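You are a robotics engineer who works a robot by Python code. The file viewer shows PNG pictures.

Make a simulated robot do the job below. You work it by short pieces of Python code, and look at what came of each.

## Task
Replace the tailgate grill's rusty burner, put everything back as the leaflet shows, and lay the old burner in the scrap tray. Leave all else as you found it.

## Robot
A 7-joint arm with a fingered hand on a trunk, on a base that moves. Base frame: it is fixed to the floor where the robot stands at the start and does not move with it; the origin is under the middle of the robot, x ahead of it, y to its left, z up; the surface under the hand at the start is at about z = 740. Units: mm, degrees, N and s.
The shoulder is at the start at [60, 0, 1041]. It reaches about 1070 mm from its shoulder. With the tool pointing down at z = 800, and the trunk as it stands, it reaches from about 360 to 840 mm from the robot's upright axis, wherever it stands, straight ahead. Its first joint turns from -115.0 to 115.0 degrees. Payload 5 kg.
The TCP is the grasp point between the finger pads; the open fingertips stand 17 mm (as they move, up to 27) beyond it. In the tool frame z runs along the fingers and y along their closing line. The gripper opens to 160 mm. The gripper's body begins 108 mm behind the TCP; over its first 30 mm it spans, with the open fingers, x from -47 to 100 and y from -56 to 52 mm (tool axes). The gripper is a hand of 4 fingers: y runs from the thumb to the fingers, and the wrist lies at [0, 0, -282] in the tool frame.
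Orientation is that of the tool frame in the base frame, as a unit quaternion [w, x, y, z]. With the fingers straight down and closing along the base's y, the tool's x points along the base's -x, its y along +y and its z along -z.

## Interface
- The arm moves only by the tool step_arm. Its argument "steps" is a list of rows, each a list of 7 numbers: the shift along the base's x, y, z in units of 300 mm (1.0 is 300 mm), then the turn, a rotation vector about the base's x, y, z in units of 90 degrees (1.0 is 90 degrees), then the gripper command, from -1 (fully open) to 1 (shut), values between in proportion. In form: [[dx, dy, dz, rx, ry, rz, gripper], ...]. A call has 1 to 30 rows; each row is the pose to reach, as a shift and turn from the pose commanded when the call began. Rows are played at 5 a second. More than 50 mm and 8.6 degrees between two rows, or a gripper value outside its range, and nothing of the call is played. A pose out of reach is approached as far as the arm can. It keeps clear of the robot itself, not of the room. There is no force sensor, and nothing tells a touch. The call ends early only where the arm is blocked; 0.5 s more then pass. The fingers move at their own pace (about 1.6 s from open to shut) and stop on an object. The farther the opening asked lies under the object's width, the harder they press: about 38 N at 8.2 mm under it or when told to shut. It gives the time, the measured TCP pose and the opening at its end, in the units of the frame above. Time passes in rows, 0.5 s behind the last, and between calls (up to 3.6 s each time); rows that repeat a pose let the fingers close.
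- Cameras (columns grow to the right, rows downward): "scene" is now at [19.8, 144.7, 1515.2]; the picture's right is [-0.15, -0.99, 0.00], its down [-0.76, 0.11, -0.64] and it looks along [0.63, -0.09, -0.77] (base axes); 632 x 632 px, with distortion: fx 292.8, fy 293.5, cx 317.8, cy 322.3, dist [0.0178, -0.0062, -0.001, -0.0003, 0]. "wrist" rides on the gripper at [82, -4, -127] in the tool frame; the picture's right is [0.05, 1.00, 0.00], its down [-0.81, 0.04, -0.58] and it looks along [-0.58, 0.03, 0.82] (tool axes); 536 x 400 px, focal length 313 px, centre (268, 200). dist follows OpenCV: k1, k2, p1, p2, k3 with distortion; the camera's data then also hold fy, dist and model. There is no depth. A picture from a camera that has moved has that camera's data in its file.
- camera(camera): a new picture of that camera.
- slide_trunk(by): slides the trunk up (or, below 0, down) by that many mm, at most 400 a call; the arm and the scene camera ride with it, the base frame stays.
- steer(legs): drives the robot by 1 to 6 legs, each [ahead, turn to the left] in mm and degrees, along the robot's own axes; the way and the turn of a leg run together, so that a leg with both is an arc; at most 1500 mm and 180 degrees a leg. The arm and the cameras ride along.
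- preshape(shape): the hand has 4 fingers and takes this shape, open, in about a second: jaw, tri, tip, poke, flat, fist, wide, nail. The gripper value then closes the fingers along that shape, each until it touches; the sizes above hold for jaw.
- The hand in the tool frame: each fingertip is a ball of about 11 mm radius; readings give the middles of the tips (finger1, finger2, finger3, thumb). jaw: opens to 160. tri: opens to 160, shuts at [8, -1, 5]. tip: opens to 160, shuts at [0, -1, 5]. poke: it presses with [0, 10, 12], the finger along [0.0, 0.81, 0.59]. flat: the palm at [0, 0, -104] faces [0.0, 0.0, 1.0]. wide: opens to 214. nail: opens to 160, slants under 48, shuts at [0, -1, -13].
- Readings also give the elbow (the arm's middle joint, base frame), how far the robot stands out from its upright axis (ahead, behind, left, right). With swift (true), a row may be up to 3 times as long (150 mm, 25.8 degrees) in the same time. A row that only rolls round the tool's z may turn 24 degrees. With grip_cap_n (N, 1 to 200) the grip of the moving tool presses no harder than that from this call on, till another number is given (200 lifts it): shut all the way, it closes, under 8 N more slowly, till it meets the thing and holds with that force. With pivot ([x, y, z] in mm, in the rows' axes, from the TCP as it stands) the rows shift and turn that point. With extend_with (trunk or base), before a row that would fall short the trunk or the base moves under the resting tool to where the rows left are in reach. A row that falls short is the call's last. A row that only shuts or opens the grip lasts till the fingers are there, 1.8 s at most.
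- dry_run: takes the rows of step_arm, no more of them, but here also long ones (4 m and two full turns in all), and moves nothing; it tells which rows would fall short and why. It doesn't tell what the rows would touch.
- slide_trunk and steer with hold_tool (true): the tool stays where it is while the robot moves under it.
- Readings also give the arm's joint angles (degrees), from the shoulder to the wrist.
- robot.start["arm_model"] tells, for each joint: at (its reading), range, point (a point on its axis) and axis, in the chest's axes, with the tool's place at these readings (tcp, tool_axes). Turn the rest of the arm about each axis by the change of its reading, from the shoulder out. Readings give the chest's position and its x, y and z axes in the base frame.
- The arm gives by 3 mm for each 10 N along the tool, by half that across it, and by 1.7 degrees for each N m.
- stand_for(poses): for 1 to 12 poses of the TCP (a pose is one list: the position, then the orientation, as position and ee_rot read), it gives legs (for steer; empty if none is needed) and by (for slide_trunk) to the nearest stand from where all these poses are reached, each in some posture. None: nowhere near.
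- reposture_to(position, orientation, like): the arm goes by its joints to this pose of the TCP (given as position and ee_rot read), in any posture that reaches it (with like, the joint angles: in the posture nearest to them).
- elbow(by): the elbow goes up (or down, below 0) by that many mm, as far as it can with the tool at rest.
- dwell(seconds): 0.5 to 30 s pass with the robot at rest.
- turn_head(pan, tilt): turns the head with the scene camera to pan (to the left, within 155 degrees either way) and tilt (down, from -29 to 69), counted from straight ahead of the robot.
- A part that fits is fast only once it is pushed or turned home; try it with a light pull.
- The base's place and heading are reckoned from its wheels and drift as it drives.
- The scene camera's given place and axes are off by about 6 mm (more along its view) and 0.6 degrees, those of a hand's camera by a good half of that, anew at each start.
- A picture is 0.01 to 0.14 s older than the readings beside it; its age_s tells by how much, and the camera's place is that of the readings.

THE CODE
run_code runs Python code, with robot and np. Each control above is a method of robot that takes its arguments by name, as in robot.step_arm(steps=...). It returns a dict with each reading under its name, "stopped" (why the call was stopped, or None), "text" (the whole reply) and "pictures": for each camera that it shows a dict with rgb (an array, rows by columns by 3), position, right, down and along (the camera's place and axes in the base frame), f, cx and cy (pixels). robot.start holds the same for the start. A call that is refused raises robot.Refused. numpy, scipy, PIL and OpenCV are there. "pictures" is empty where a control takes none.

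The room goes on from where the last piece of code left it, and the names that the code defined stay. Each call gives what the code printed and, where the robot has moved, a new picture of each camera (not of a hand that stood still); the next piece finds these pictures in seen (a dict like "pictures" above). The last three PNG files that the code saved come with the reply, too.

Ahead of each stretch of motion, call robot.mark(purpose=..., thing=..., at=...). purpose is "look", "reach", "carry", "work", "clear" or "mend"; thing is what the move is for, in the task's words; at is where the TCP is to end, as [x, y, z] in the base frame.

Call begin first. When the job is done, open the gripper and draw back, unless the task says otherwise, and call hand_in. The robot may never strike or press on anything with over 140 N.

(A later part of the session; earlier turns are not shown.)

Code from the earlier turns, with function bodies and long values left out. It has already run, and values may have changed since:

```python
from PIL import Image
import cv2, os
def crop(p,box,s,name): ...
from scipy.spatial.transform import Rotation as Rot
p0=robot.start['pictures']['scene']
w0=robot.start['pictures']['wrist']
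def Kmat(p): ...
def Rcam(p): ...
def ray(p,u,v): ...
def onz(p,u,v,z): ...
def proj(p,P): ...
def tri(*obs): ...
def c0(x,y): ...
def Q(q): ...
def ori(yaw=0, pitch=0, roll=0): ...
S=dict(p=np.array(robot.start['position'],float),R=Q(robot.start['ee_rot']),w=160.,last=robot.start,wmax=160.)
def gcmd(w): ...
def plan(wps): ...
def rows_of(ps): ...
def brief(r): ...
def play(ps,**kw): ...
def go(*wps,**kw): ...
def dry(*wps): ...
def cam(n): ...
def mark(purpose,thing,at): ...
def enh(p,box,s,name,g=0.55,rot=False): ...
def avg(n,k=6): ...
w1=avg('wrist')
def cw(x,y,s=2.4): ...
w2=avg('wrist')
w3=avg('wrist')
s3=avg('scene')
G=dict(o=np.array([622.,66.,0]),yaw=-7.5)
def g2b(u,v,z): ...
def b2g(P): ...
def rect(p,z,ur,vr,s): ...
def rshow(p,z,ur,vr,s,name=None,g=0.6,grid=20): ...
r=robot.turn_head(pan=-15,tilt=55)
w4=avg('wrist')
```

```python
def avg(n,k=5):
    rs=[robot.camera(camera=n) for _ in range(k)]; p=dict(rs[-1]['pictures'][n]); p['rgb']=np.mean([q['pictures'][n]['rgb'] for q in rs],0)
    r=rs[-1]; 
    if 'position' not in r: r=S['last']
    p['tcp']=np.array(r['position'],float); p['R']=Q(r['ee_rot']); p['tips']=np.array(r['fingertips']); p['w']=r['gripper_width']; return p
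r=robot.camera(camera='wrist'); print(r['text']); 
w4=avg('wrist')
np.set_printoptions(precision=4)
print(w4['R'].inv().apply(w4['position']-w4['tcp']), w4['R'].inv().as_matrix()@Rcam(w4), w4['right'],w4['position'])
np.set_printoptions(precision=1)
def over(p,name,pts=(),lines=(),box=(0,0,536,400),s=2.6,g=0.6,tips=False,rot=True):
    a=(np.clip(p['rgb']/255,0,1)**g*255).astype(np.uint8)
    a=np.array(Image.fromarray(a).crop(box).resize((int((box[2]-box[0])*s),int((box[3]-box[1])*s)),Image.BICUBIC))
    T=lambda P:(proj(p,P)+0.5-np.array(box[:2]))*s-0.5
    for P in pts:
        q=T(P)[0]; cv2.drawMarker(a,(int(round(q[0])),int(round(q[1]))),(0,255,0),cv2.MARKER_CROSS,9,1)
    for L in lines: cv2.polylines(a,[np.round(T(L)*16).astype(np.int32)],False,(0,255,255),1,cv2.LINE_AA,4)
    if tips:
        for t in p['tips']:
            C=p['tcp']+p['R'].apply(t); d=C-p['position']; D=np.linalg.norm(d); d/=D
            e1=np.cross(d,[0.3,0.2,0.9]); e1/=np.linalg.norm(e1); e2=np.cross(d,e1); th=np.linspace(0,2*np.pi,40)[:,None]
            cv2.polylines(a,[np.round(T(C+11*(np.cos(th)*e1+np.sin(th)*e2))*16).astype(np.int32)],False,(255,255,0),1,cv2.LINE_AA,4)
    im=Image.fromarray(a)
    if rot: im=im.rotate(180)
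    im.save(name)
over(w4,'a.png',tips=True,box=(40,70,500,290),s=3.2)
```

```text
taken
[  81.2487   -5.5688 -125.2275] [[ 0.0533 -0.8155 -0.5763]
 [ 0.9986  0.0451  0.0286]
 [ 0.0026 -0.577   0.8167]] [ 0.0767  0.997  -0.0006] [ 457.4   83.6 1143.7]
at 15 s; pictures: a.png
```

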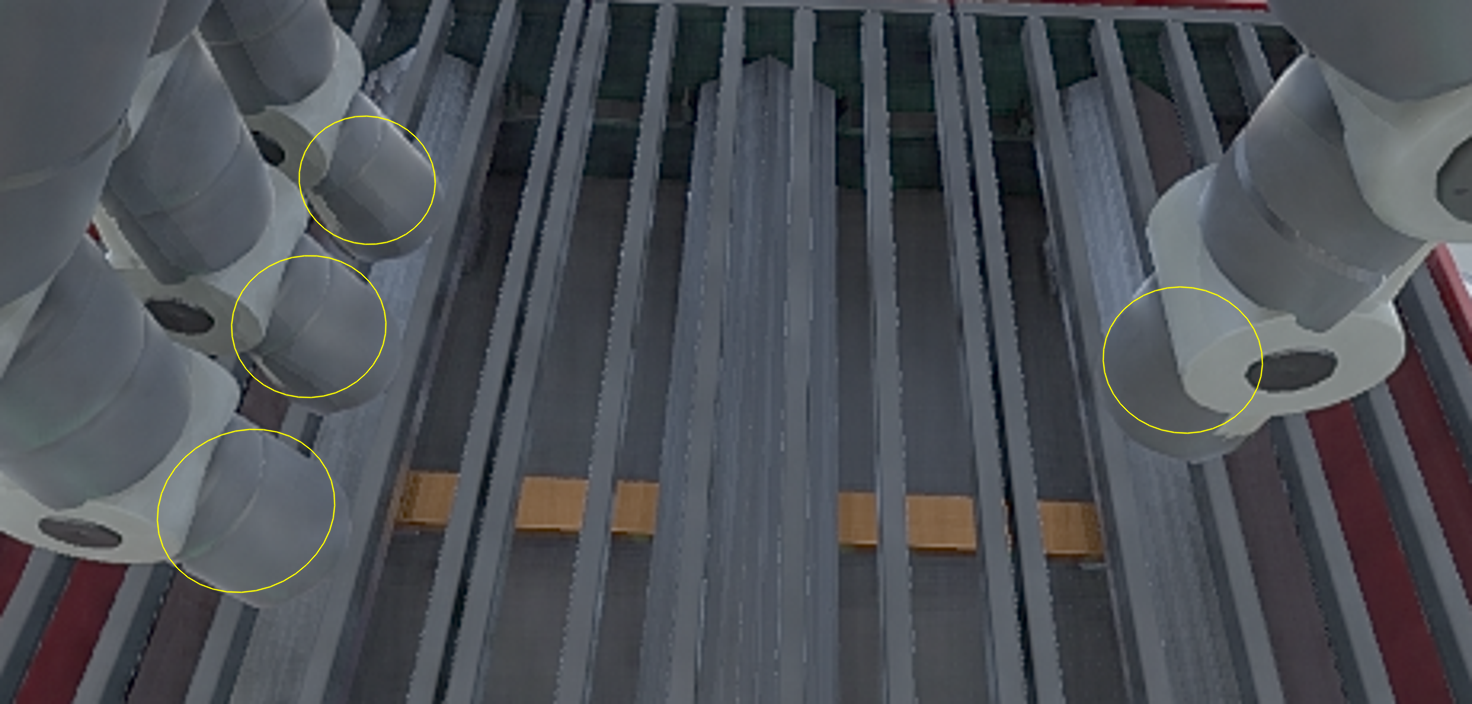

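```python
Rs=Q(robot.start['ee_rot']); mt=Rs.inv().apply(w0['position']-np.array(robot.start['position'])); mR=Rs.inv().as_matrix()@Rcam(w0)
np.set_printoptions(precision=3); print(mt,mR); np.set_printoptions(precision=1)
def settool(p):
    Rt=Rcam(p)@mR.T; p['R']=Rot.from_matrix(Rt); p['tcp']=p['position']-Rt@mt
def avg(n,k=5):
    rs=[robot.camera(camera=n)['pictures'][n] for _ in range(k)]; p=dict(rs[-1]); p['rgb']=np.mean([q['rgb'] for q in rs],0)
    if n=='wrist': settool(p); p['tips']=np.array(S['last']['fingertips']); p['w']=S['last']['gripper_width']
    return p
for p in (w0,w1,w2,w3,w4): settool(p); print(p['tcp'])
w0['tips']=np.array(robot.start['fingertips'])
over(w4,'a.png',tips=True,box=(40,70,500,290),s=3.2)
over(w0,'b.png',tips=True,box=(0,70,536,290),s=2.8)
```

```text
[  82.311   -5.184 -125.711] [[ 0.048 -0.815 -0.577]
 [ 0.999  0.039  0.028]
 [-0.    -0.578  0.816]]
[ 471.4 -273.1 1031.3]
[ 503.5   90.9 1041.6]
[ 518.1  289.  1030.9]
[624.7 541.2 959.8]
[ 540.1   78.4 1018.2]
at 15 s; pictures: a.png, b.png
```

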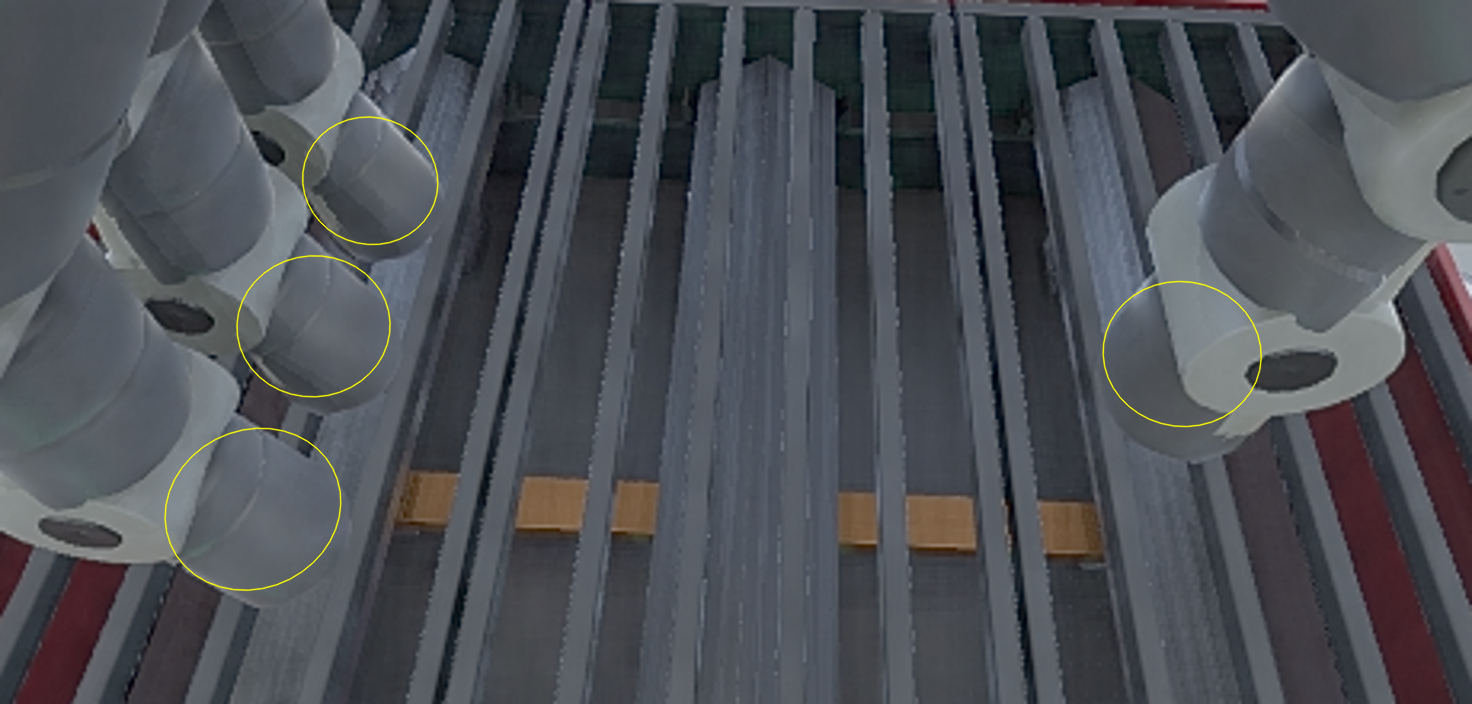

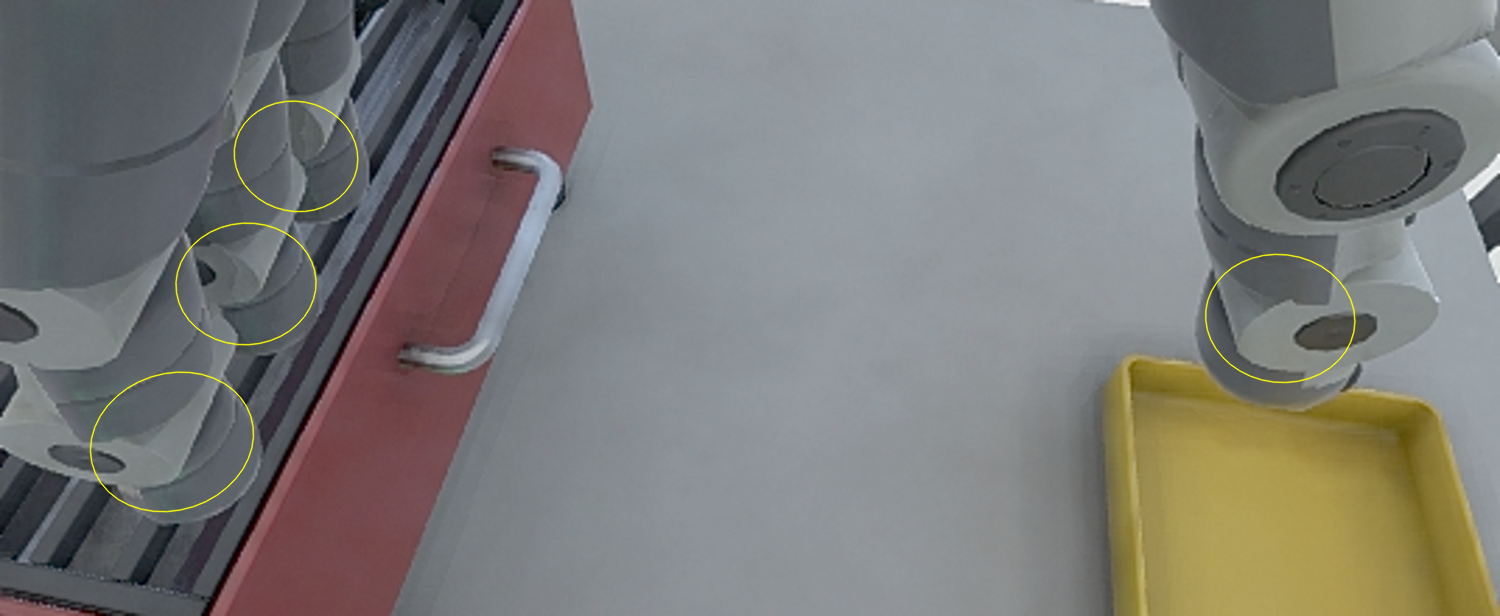

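```python
mt=np.array([82.,-4.3,-126.7])
for p in (w0,w1,w2,w3,w4): settool(p)
G['o']=g2b(-4,0.5,0); print(G)
RG=ori(-7.5)
mark('reach','middle grate',g2b(0,1,905))
go((g2b(-20,1,960),RG,82),(g2b(0,1,925),RG,79,25),(None,None,79))
print(S['last']['fingertips'])
w5=avg('wrist'); print(w5['tcp'],b2g(w5['tcp']))
rshow(w5,895,(-110,170),(-130,130),4.5,'a.png',grid=10)
```

```text
{'o': array([618.1,  67. ,   0. ]), 'yaw': -7.5}
t 16.4 pos [618.9, 66.2, 925.1] err [ 0.7 -1.8  0.1] roterr [-0.1  0.   0. ] w 76.3 J [3.9, 13.1, 13.7, 113.9, -20.9, 62.7, -87.7]  
[[30.4, 48.1, 6.4], [0.2, 49.2, 5.5], [-30.3, 49.1, 5.7], [0.5, -52.6, 3.9]]
[619.2  65.  924.8] [  1.3  -1.8 924.8]
at 16 s; pictures: scene, wrist, a.png
```

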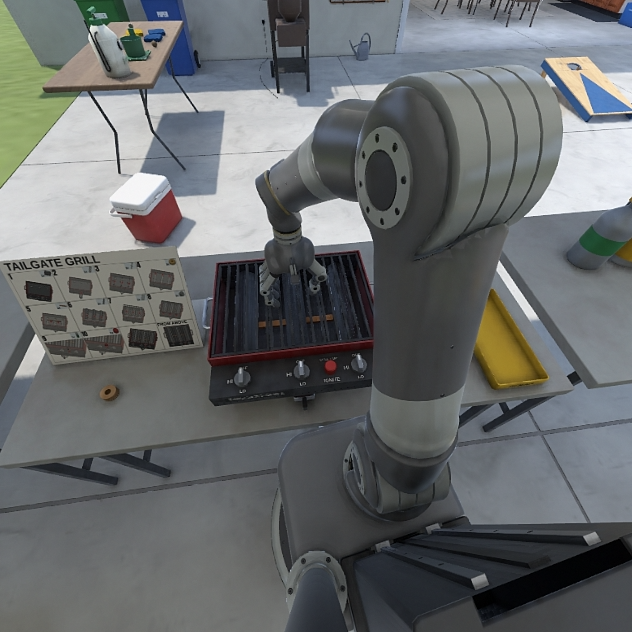

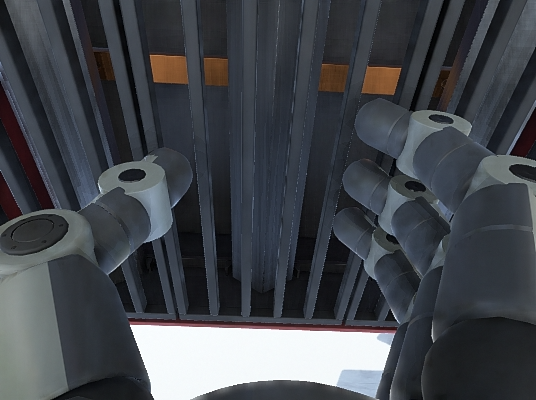

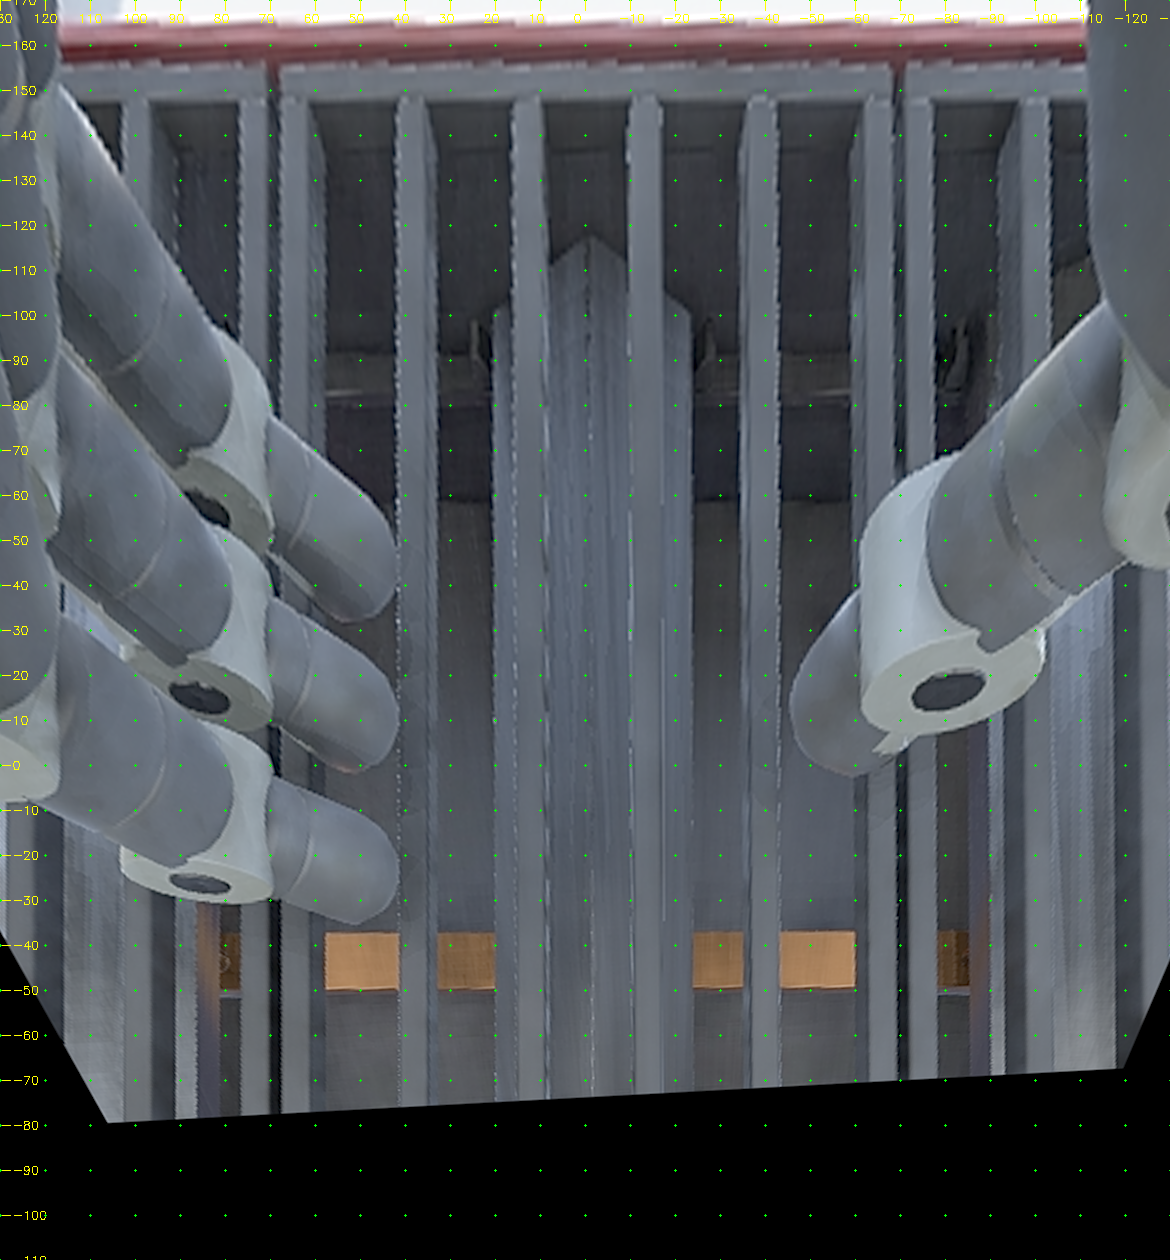

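```python
S['p']=S['p']+np.array([0.5,-2.2,0])   # where the arm really stands for this command
r=go((g2b(0,1.5,912),RG,79,8),(g2b(0,1.5,903),RG,79,5))
print(r['fingertips'])
w6=avg('wrist'); print(b2g(w6['tcp']))
over(w6,'a.png',box=(60,40,480,300),s=3.2)
```

```text
t 17.4 pos [617.6, 69.8, 908.1] err [-0.7  1.3  5.1] roterr [-0.5 -0.1  0.2] w 79.4 J [3.3, 14.7, 13.7, 114.8, -20.9, 59.7, -85.5]  
[[29.5, 50.1, 5.8], [0.0, 50.0, 5.6], [-30.2, 49.9, 5.8], [0.5, -53.4, 3.8]]
[  1.    1.3 907.4]
at 17 s; pictures: scene, wrist, a.png
```

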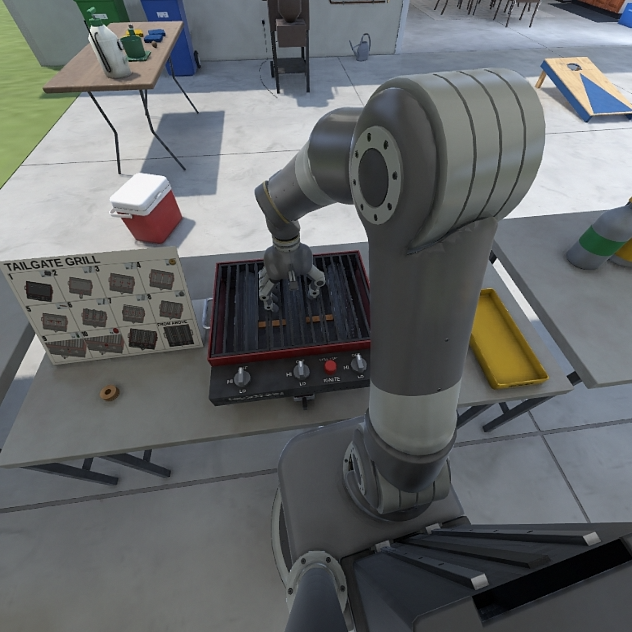

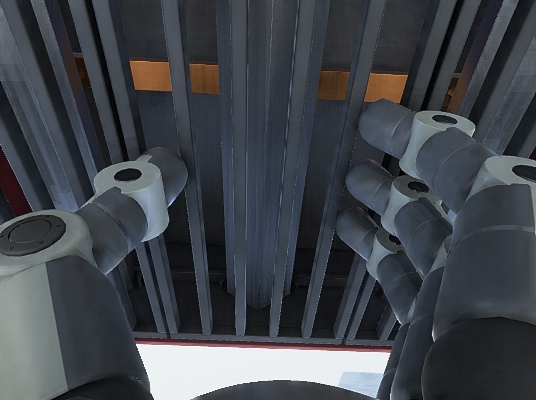

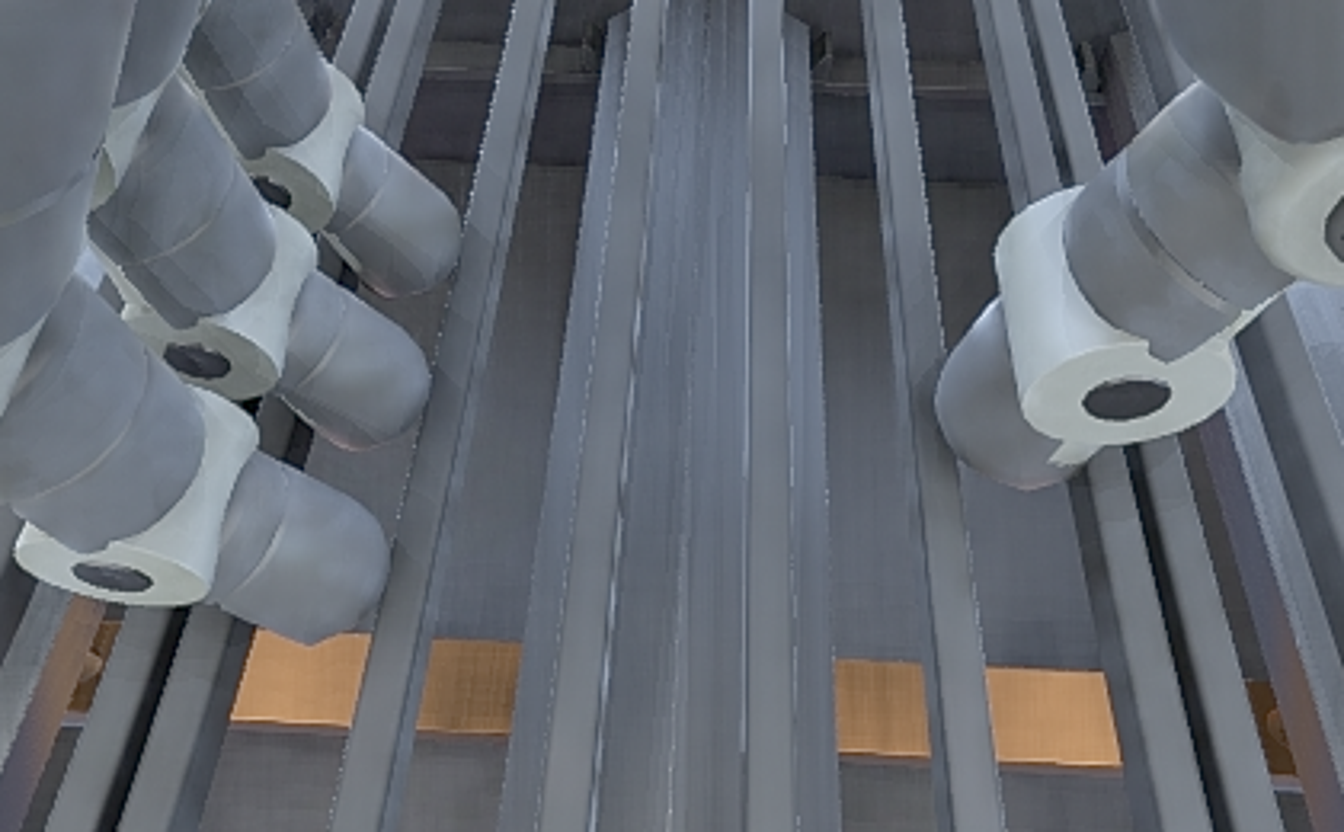

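```python
r=go((None,None,66),(None,None,66))
print(r['fingertips'])
mark('carry','middle grate',g2b(0,1.5,935))
r=go((g2b(0,1.5,915),RG,66,4),(g2b(0,1.5,930),RG,66,6))
print(r['fingertips'])
w7=avg('wrist'); print(b2g(w7['tcp']))
over(w7,'a.png',box=(60,40,480,400),s=3.2)
```

```text
t 18.0 pos [617.6, 69.7, 907.9] err [-0.7  1.2  4.9] roterr [-0.5 -0.1  0. ] w 78.7 J [3.2, 14.7, 13.7, 114.8, -21.0, 59.7, -85.4]  
[[29.5, 50.1, 5.8], [0.0, 50.0, 5.6], [-30.2, 49.9, 5.8], [0.5, -52.4, 3.7]]
t 19.6 pos [617.6, 73.0, 929.3] err [-0.7  4.5 -0.7] roterr [0. 0. 0.] w 65.8 J [3.6, 12.9, 14.0, 113.5, -21.1, 63.5, -87.4]  
[[29.9, 42.8, 7.0], [0.6, 43.6, 5.7], [-29.8, 43.9, 6.5], [-0.3, -44.9, 4.3]]
[ -0.5   3.2 929. ]
at 20 s; pictures: scene, wrist, a.png
```

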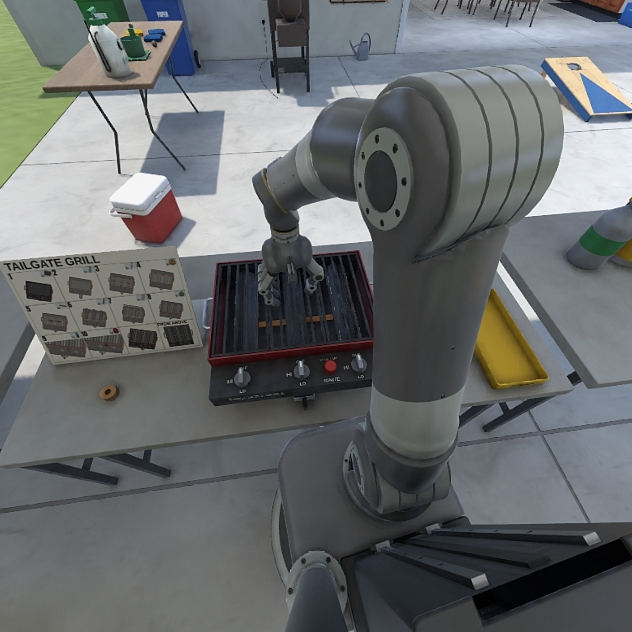

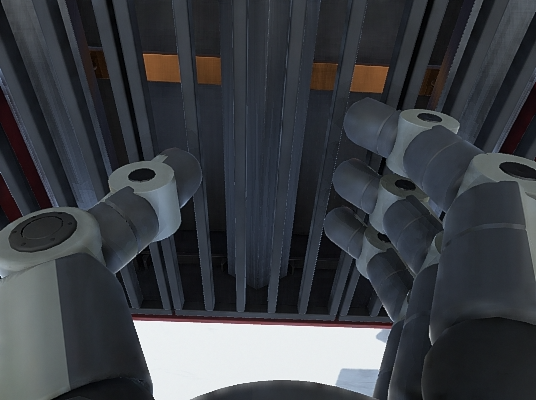

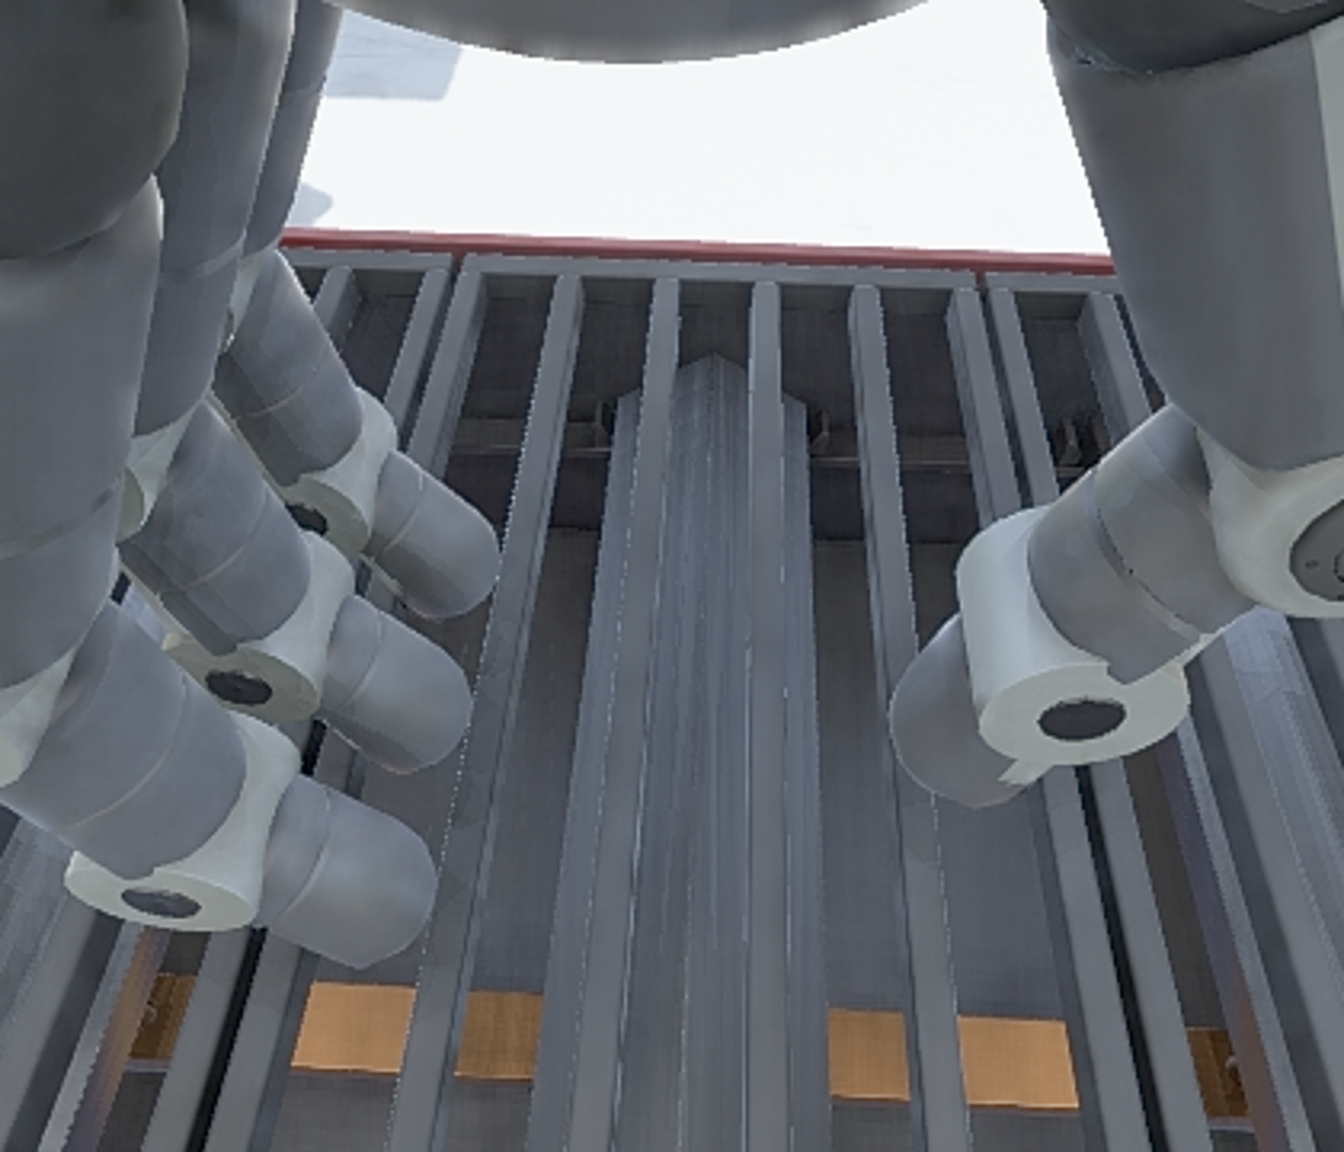

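```python
def tool_on_x(u,v,x):
    d=mR@np.array([(u-268)/313.4,(v-200)/313.4,1]); return mt+d*(x-mt[0])/d[0]
for n,pts in dict(w160=[(506,125,41.5),(58,171,13),(46,231,14)],w110=[(474,123,41.5),(442,190,11.5),(96,174,13),(17,239,14)],w79=[(438,119,41.5),(419,187,11.5),(127,175,13),(31,237,14)],w66=[(430,117,41.5),(405,186,11.5),(141,175,13),(36,235,14)]).items():
    print(n,[tool_on_x(*q) for q in pts])
enh(w7,(310,80,480,290),6,'a.png',0.7,True)
enh(w7,(60,130,230,290),6,'b.png',0.7,True)
rshow(w6,896,(-70,40),(-110,110),6,'c.png',grid=10)
```

```text
w160 [array([ 41.5,  86.7, -14.9]), array([ 13. , -87.7, -14.2]), array([ 14. , -70.8, -52.1])]
w110 [array([ 41.5,  74.8, -14.4]), array([ 11.5,  73.8, -14.6]), array([ 13. , -71.7, -15.4]), array([ 14. , -77.1, -56.1])]
w79 [array([ 41.5,  62.2, -11.9]), array([ 11.5,  64.5, -12.9]), array([ 13. , -59.2, -15.2]), array([ 14. , -73.6, -55. ])]
w66 [array([ 41.5,  59.9, -10.1]), array([ 11.5,  58.4, -12.5]), array([ 13. , -53.6, -14.7]), array([ 14. , -72.7, -54. ])]
at 20 s; pictures: a.png, b.png, c.png
```

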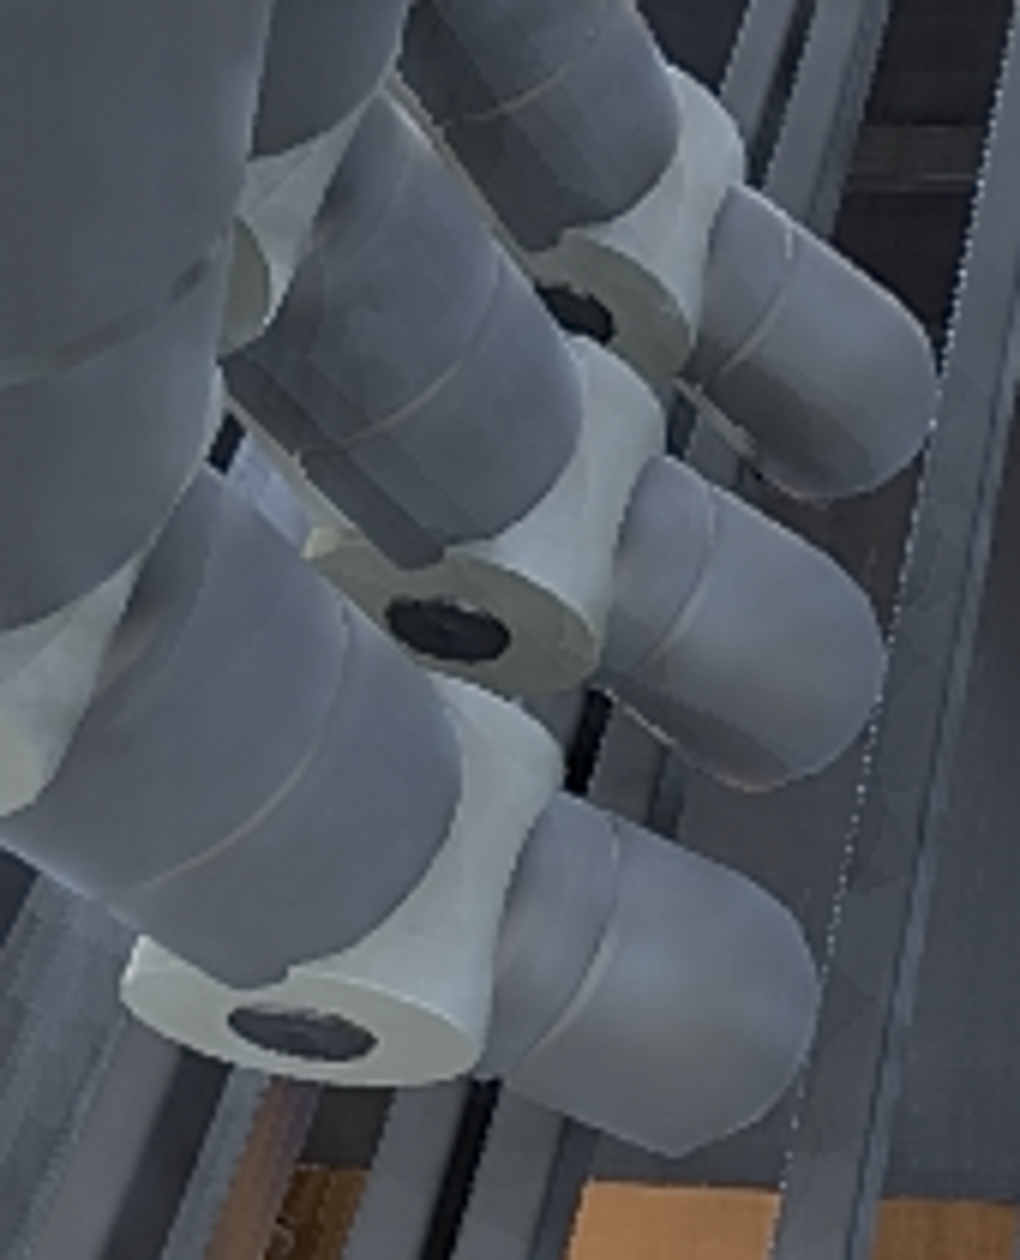

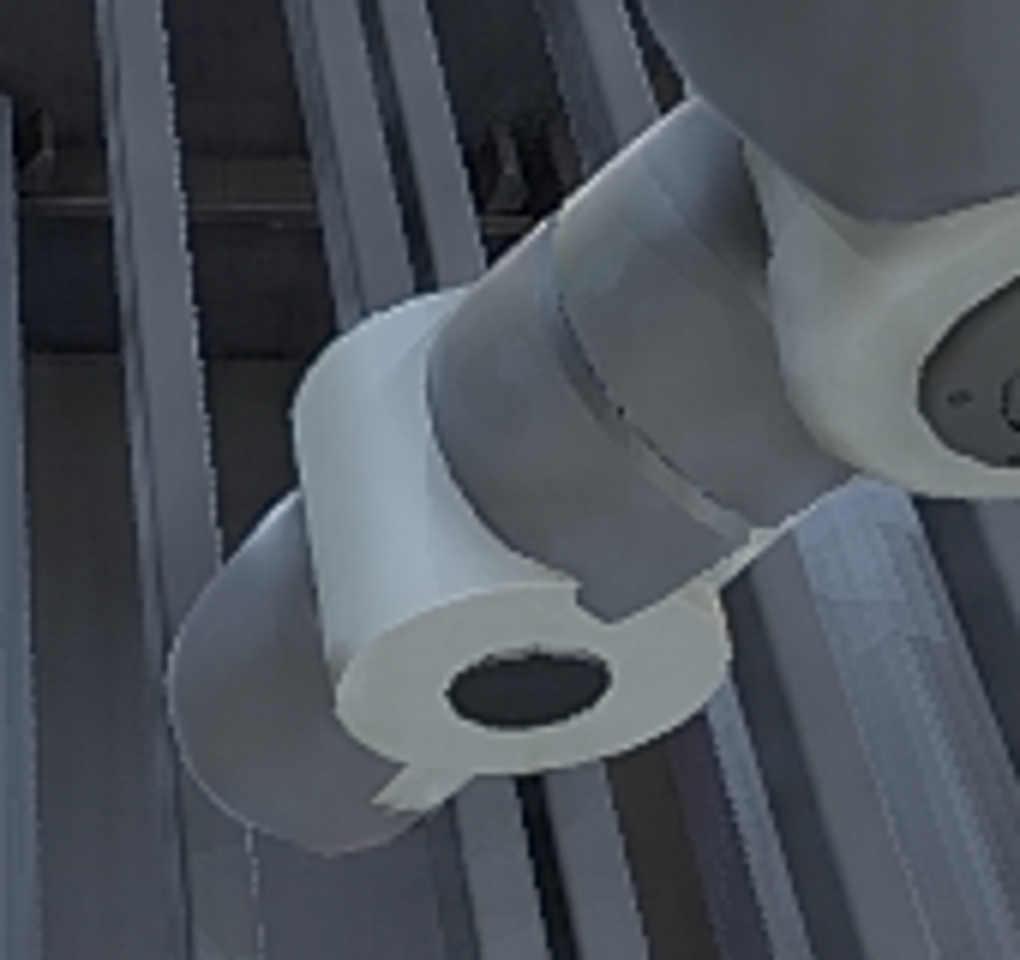

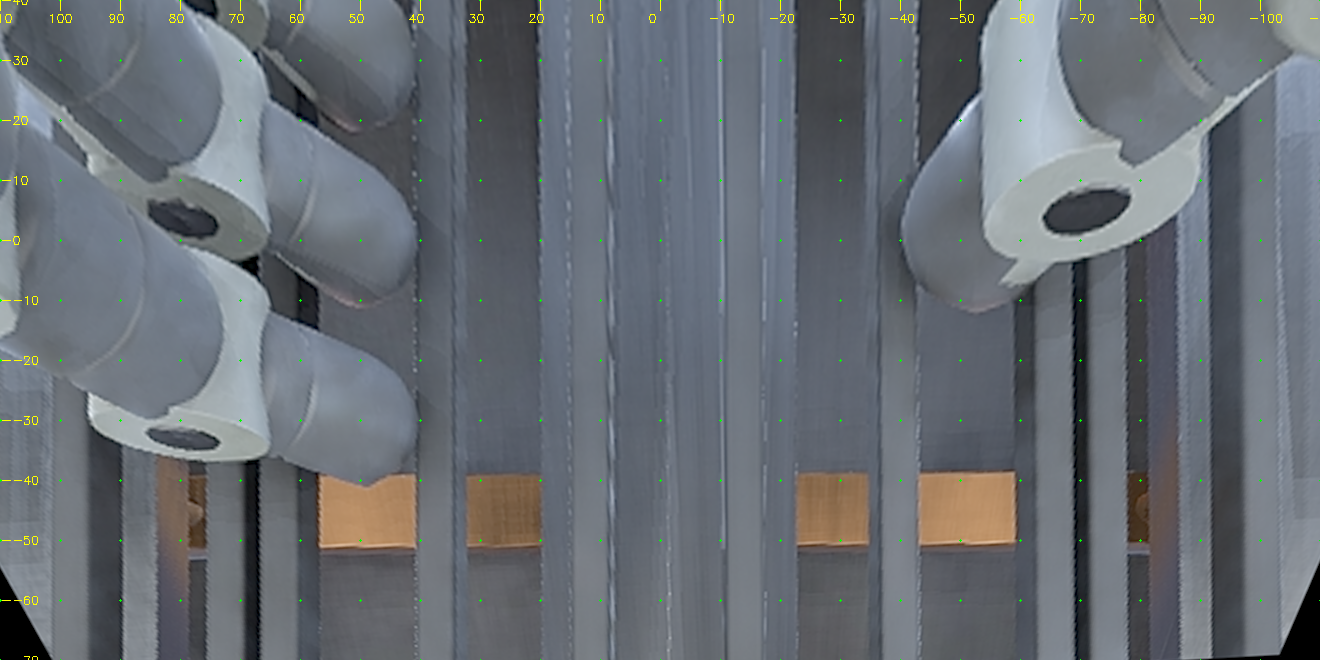

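```python
mark('mend','middle grate',g2b(0,0.5,907))
r=go((g2b(0,0.5,916),RG,79,7),(None,None,79),(g2b(0,0.5,900),RG,79,5))
print(r['fingertips'])
r=go((None,None,55),(None,None,55),(None,None,55),(None,None,55))
print(r['fingertips'])
w8=avg('wrist'); print(b2g(w8['tcp']))
pc=np.array([S['p'][0],S['p'][1],(w8['tcp'][2]+r['position'][2])/2-0.3]); 
U=g2b(1,0,0)-g2b(0,0,0); V=g2b(0,1,0)-g2b(0,0,0); Z=np.array([0,0,1.])
piv=g2b(0,-68,886.5)
def rolled(a,dv=0,dz=0):
    Rr=Rot.from_rotvec(U*np.radians(a)); return piv+Rr.apply(pc-piv)+V*dv+Z*dz,Rr*RG
mark('work','middle grate',rolled(4)[0])
r=go((*rolled(0,0,-2),55,3),(*rolled(2,0,-0.5),55,3,1),(*rolled(4,0.5,0),55,3,1))
print(r['fingertips'])
w9=avg('wrist'); print(b2g(w9['tcp']))
over(w9,'a.png',box=(60,0,480,400),s=3)
```

```text
t 21.5 pos [619.0, 69.9, 907.7] err [0.8 2.4 7.7] roterr [-0.2 -0.1  0. ] w 79.1 J [3.3, 14.8, 13.7, 114.8, -20.8, 59.4, -85.4]  
[[30.0, 49.2, 5.8], [-0.7, 49.6, 6.2], [-29.8, 50.5, 5.7], [0.5, -52.9, 3.2]]
t 22.5 pos [619.0, 69.8, 907.5] err [0.8 2.3 7.5] roterr [-0.4 -0.2  0. ] w 78.8 J [3.2, 14.8, 13.7, 114.8, -21.0, 59.5, -85.3]  
[[30.0, 49.2, 5.8], [-0.7, 49.6, 6.2], [-29.8, 50.5, 5.7], [0.1, -51.8, 4.2]]
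[  0.6   1.4 906.8]
t 24.2 pos [618.3, 67.3, 912.1] err [0.3 0.9 0.5] roterr [-0.4  0.2  0. ] w 72.3 J [6.5, 13.6, 14.3, 115.5, -15.6, 58.8, -91.0]  
[[30.0, 46.1, 5.9], [0.2, 45.3, 6.6], [-29.6, 45.3, 6.7], [-0.4, -49.9, 4.5]]
[  1.6  -1.2 912.3]
at 24 s; pictures: scene, wrist, a.png
```

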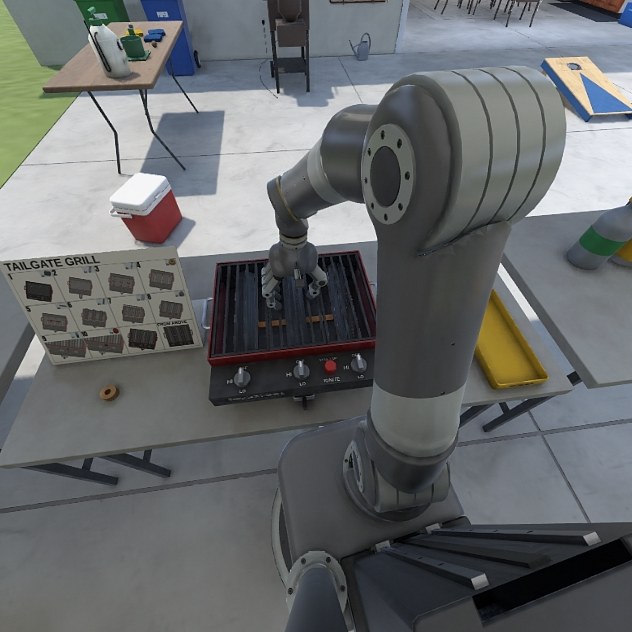

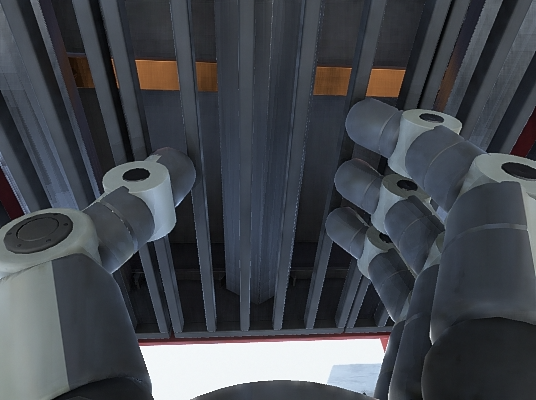

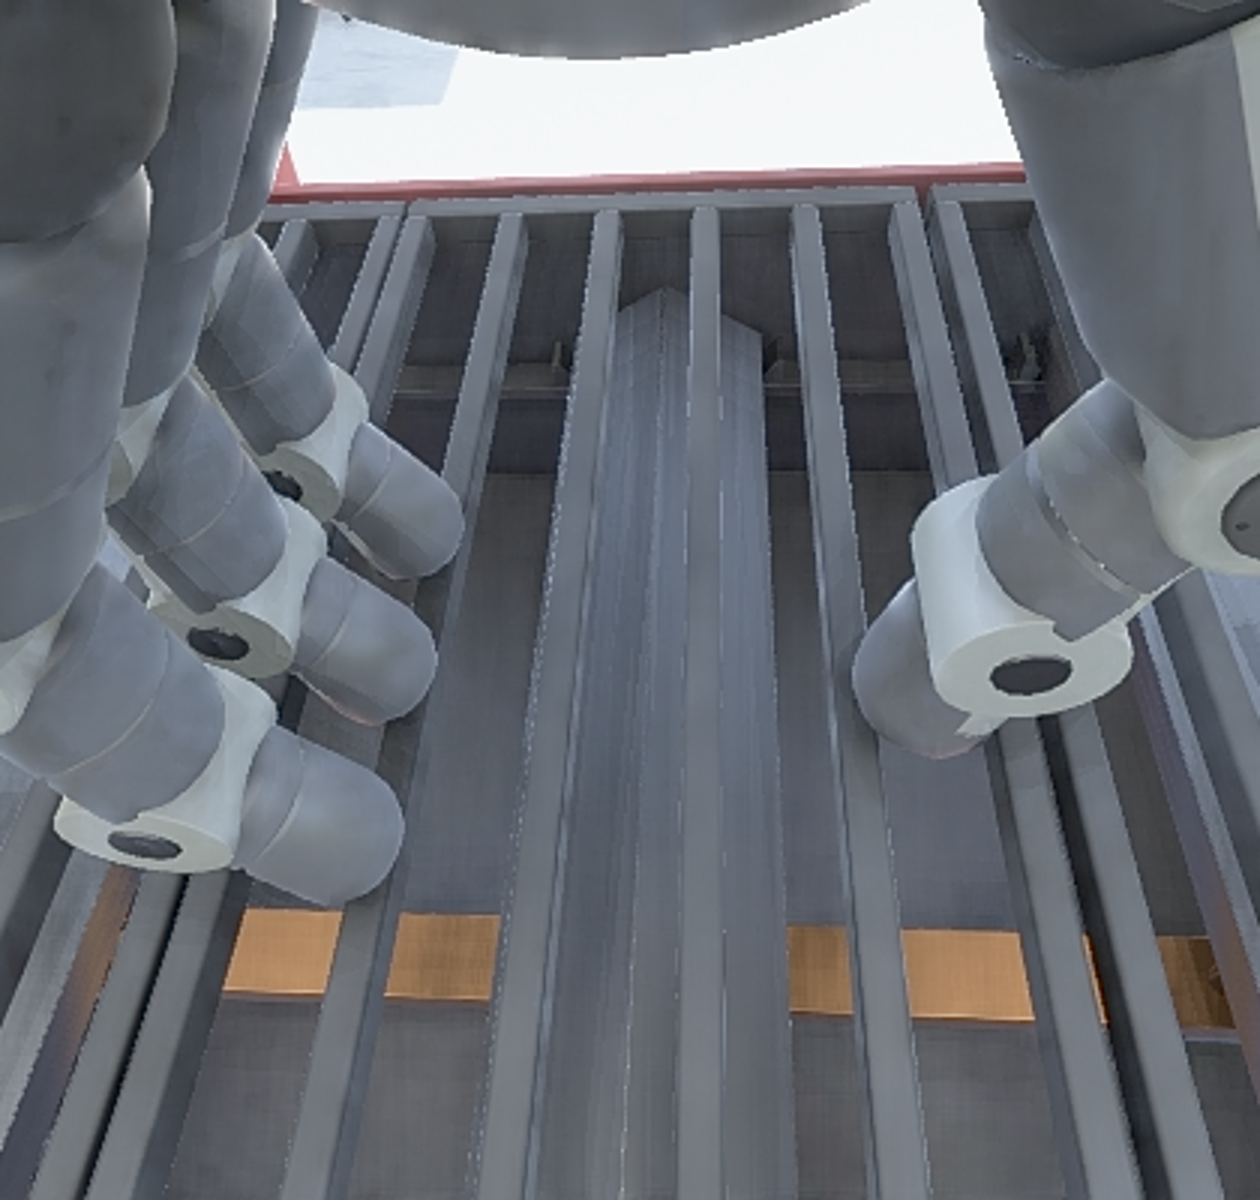

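```python
mark('mend','middle grate',g2b(0,0,935))
r=go((None,None,80),(g2b(0,0,935),RG,80,12))
r=robot.preshape(shape='nail'); S['last']=r; S['w']=160.; print(r['text'])
r=go((g2b(0,0,930),RG,42),(None,None,42))
print(r['fingertips'])
w10=avg('wrist'); print(b2g(w10['tcp']))
over(w10,'a.png',box=(100,60,440,300),s=4,tips=True)
enh(w10,(140,120,400,260),5.5,'b.png',0.7,True)
```

```text
t 26.2 pos [618.1, 68.1, 935.2] err [0.  1.1 0.2] roterr [-0.1 -0.1  0.2] w 80.2 J [4.1, 12.2, 14.1, 113.5, -21.1, 64.1, -88.0]  
t: 27.1
position: [618.1, 68.5, 935.0]
ee_rot: [0.0, 0.064, 0.998, -0.001]
gripper_width: 160.1
shape: nail
fingertips: [[30.0, 120.3, -11.3], [0.5, 89.5, 5.9], [-29.5, 116.4, -8.5], [-0.1, -88.7, 5.6]]
joint angles: [4.1, 12.3, 14.1, 113.4, -21.1, 64.1, -88.1]
elbow: [279.8, 0.4, 1410.4]
trunk travel left (down, up): [-650.0, 340.0]
robot x, y, heading: [99.8, 0.4, 0.0]
stands out: [575.0, 302.0, 345.0, 345.0]
chest position: [100.0, -0.9, 1041.8]
chest axes: [[1.0, -0.0002, -0.0001], [0.0002, 1.0, -0.0001], [0.0001, 0.0001, 1.0]]
head pan, tilt: [-15.0, 55.0]
t 28.0 pos [618.6, 69.2, 929.9] err [ 0.5  2.2 -0.1] roterr [-0.1  0.   0.2] w 119.7 J [4.0, 12.7, 14.1, 113.7, -21.0, 63.3, -87.6]  
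[[30.7, 125.2, -14.9], [0.5, 64.6, 6.0], [-30.3, 125.1, -15.2], [-0.6, -72.4, 5.0]]
[ -1.5   0.8 928.3]
at 29 s; pictures: scene, wrist, a.png, b.png
```

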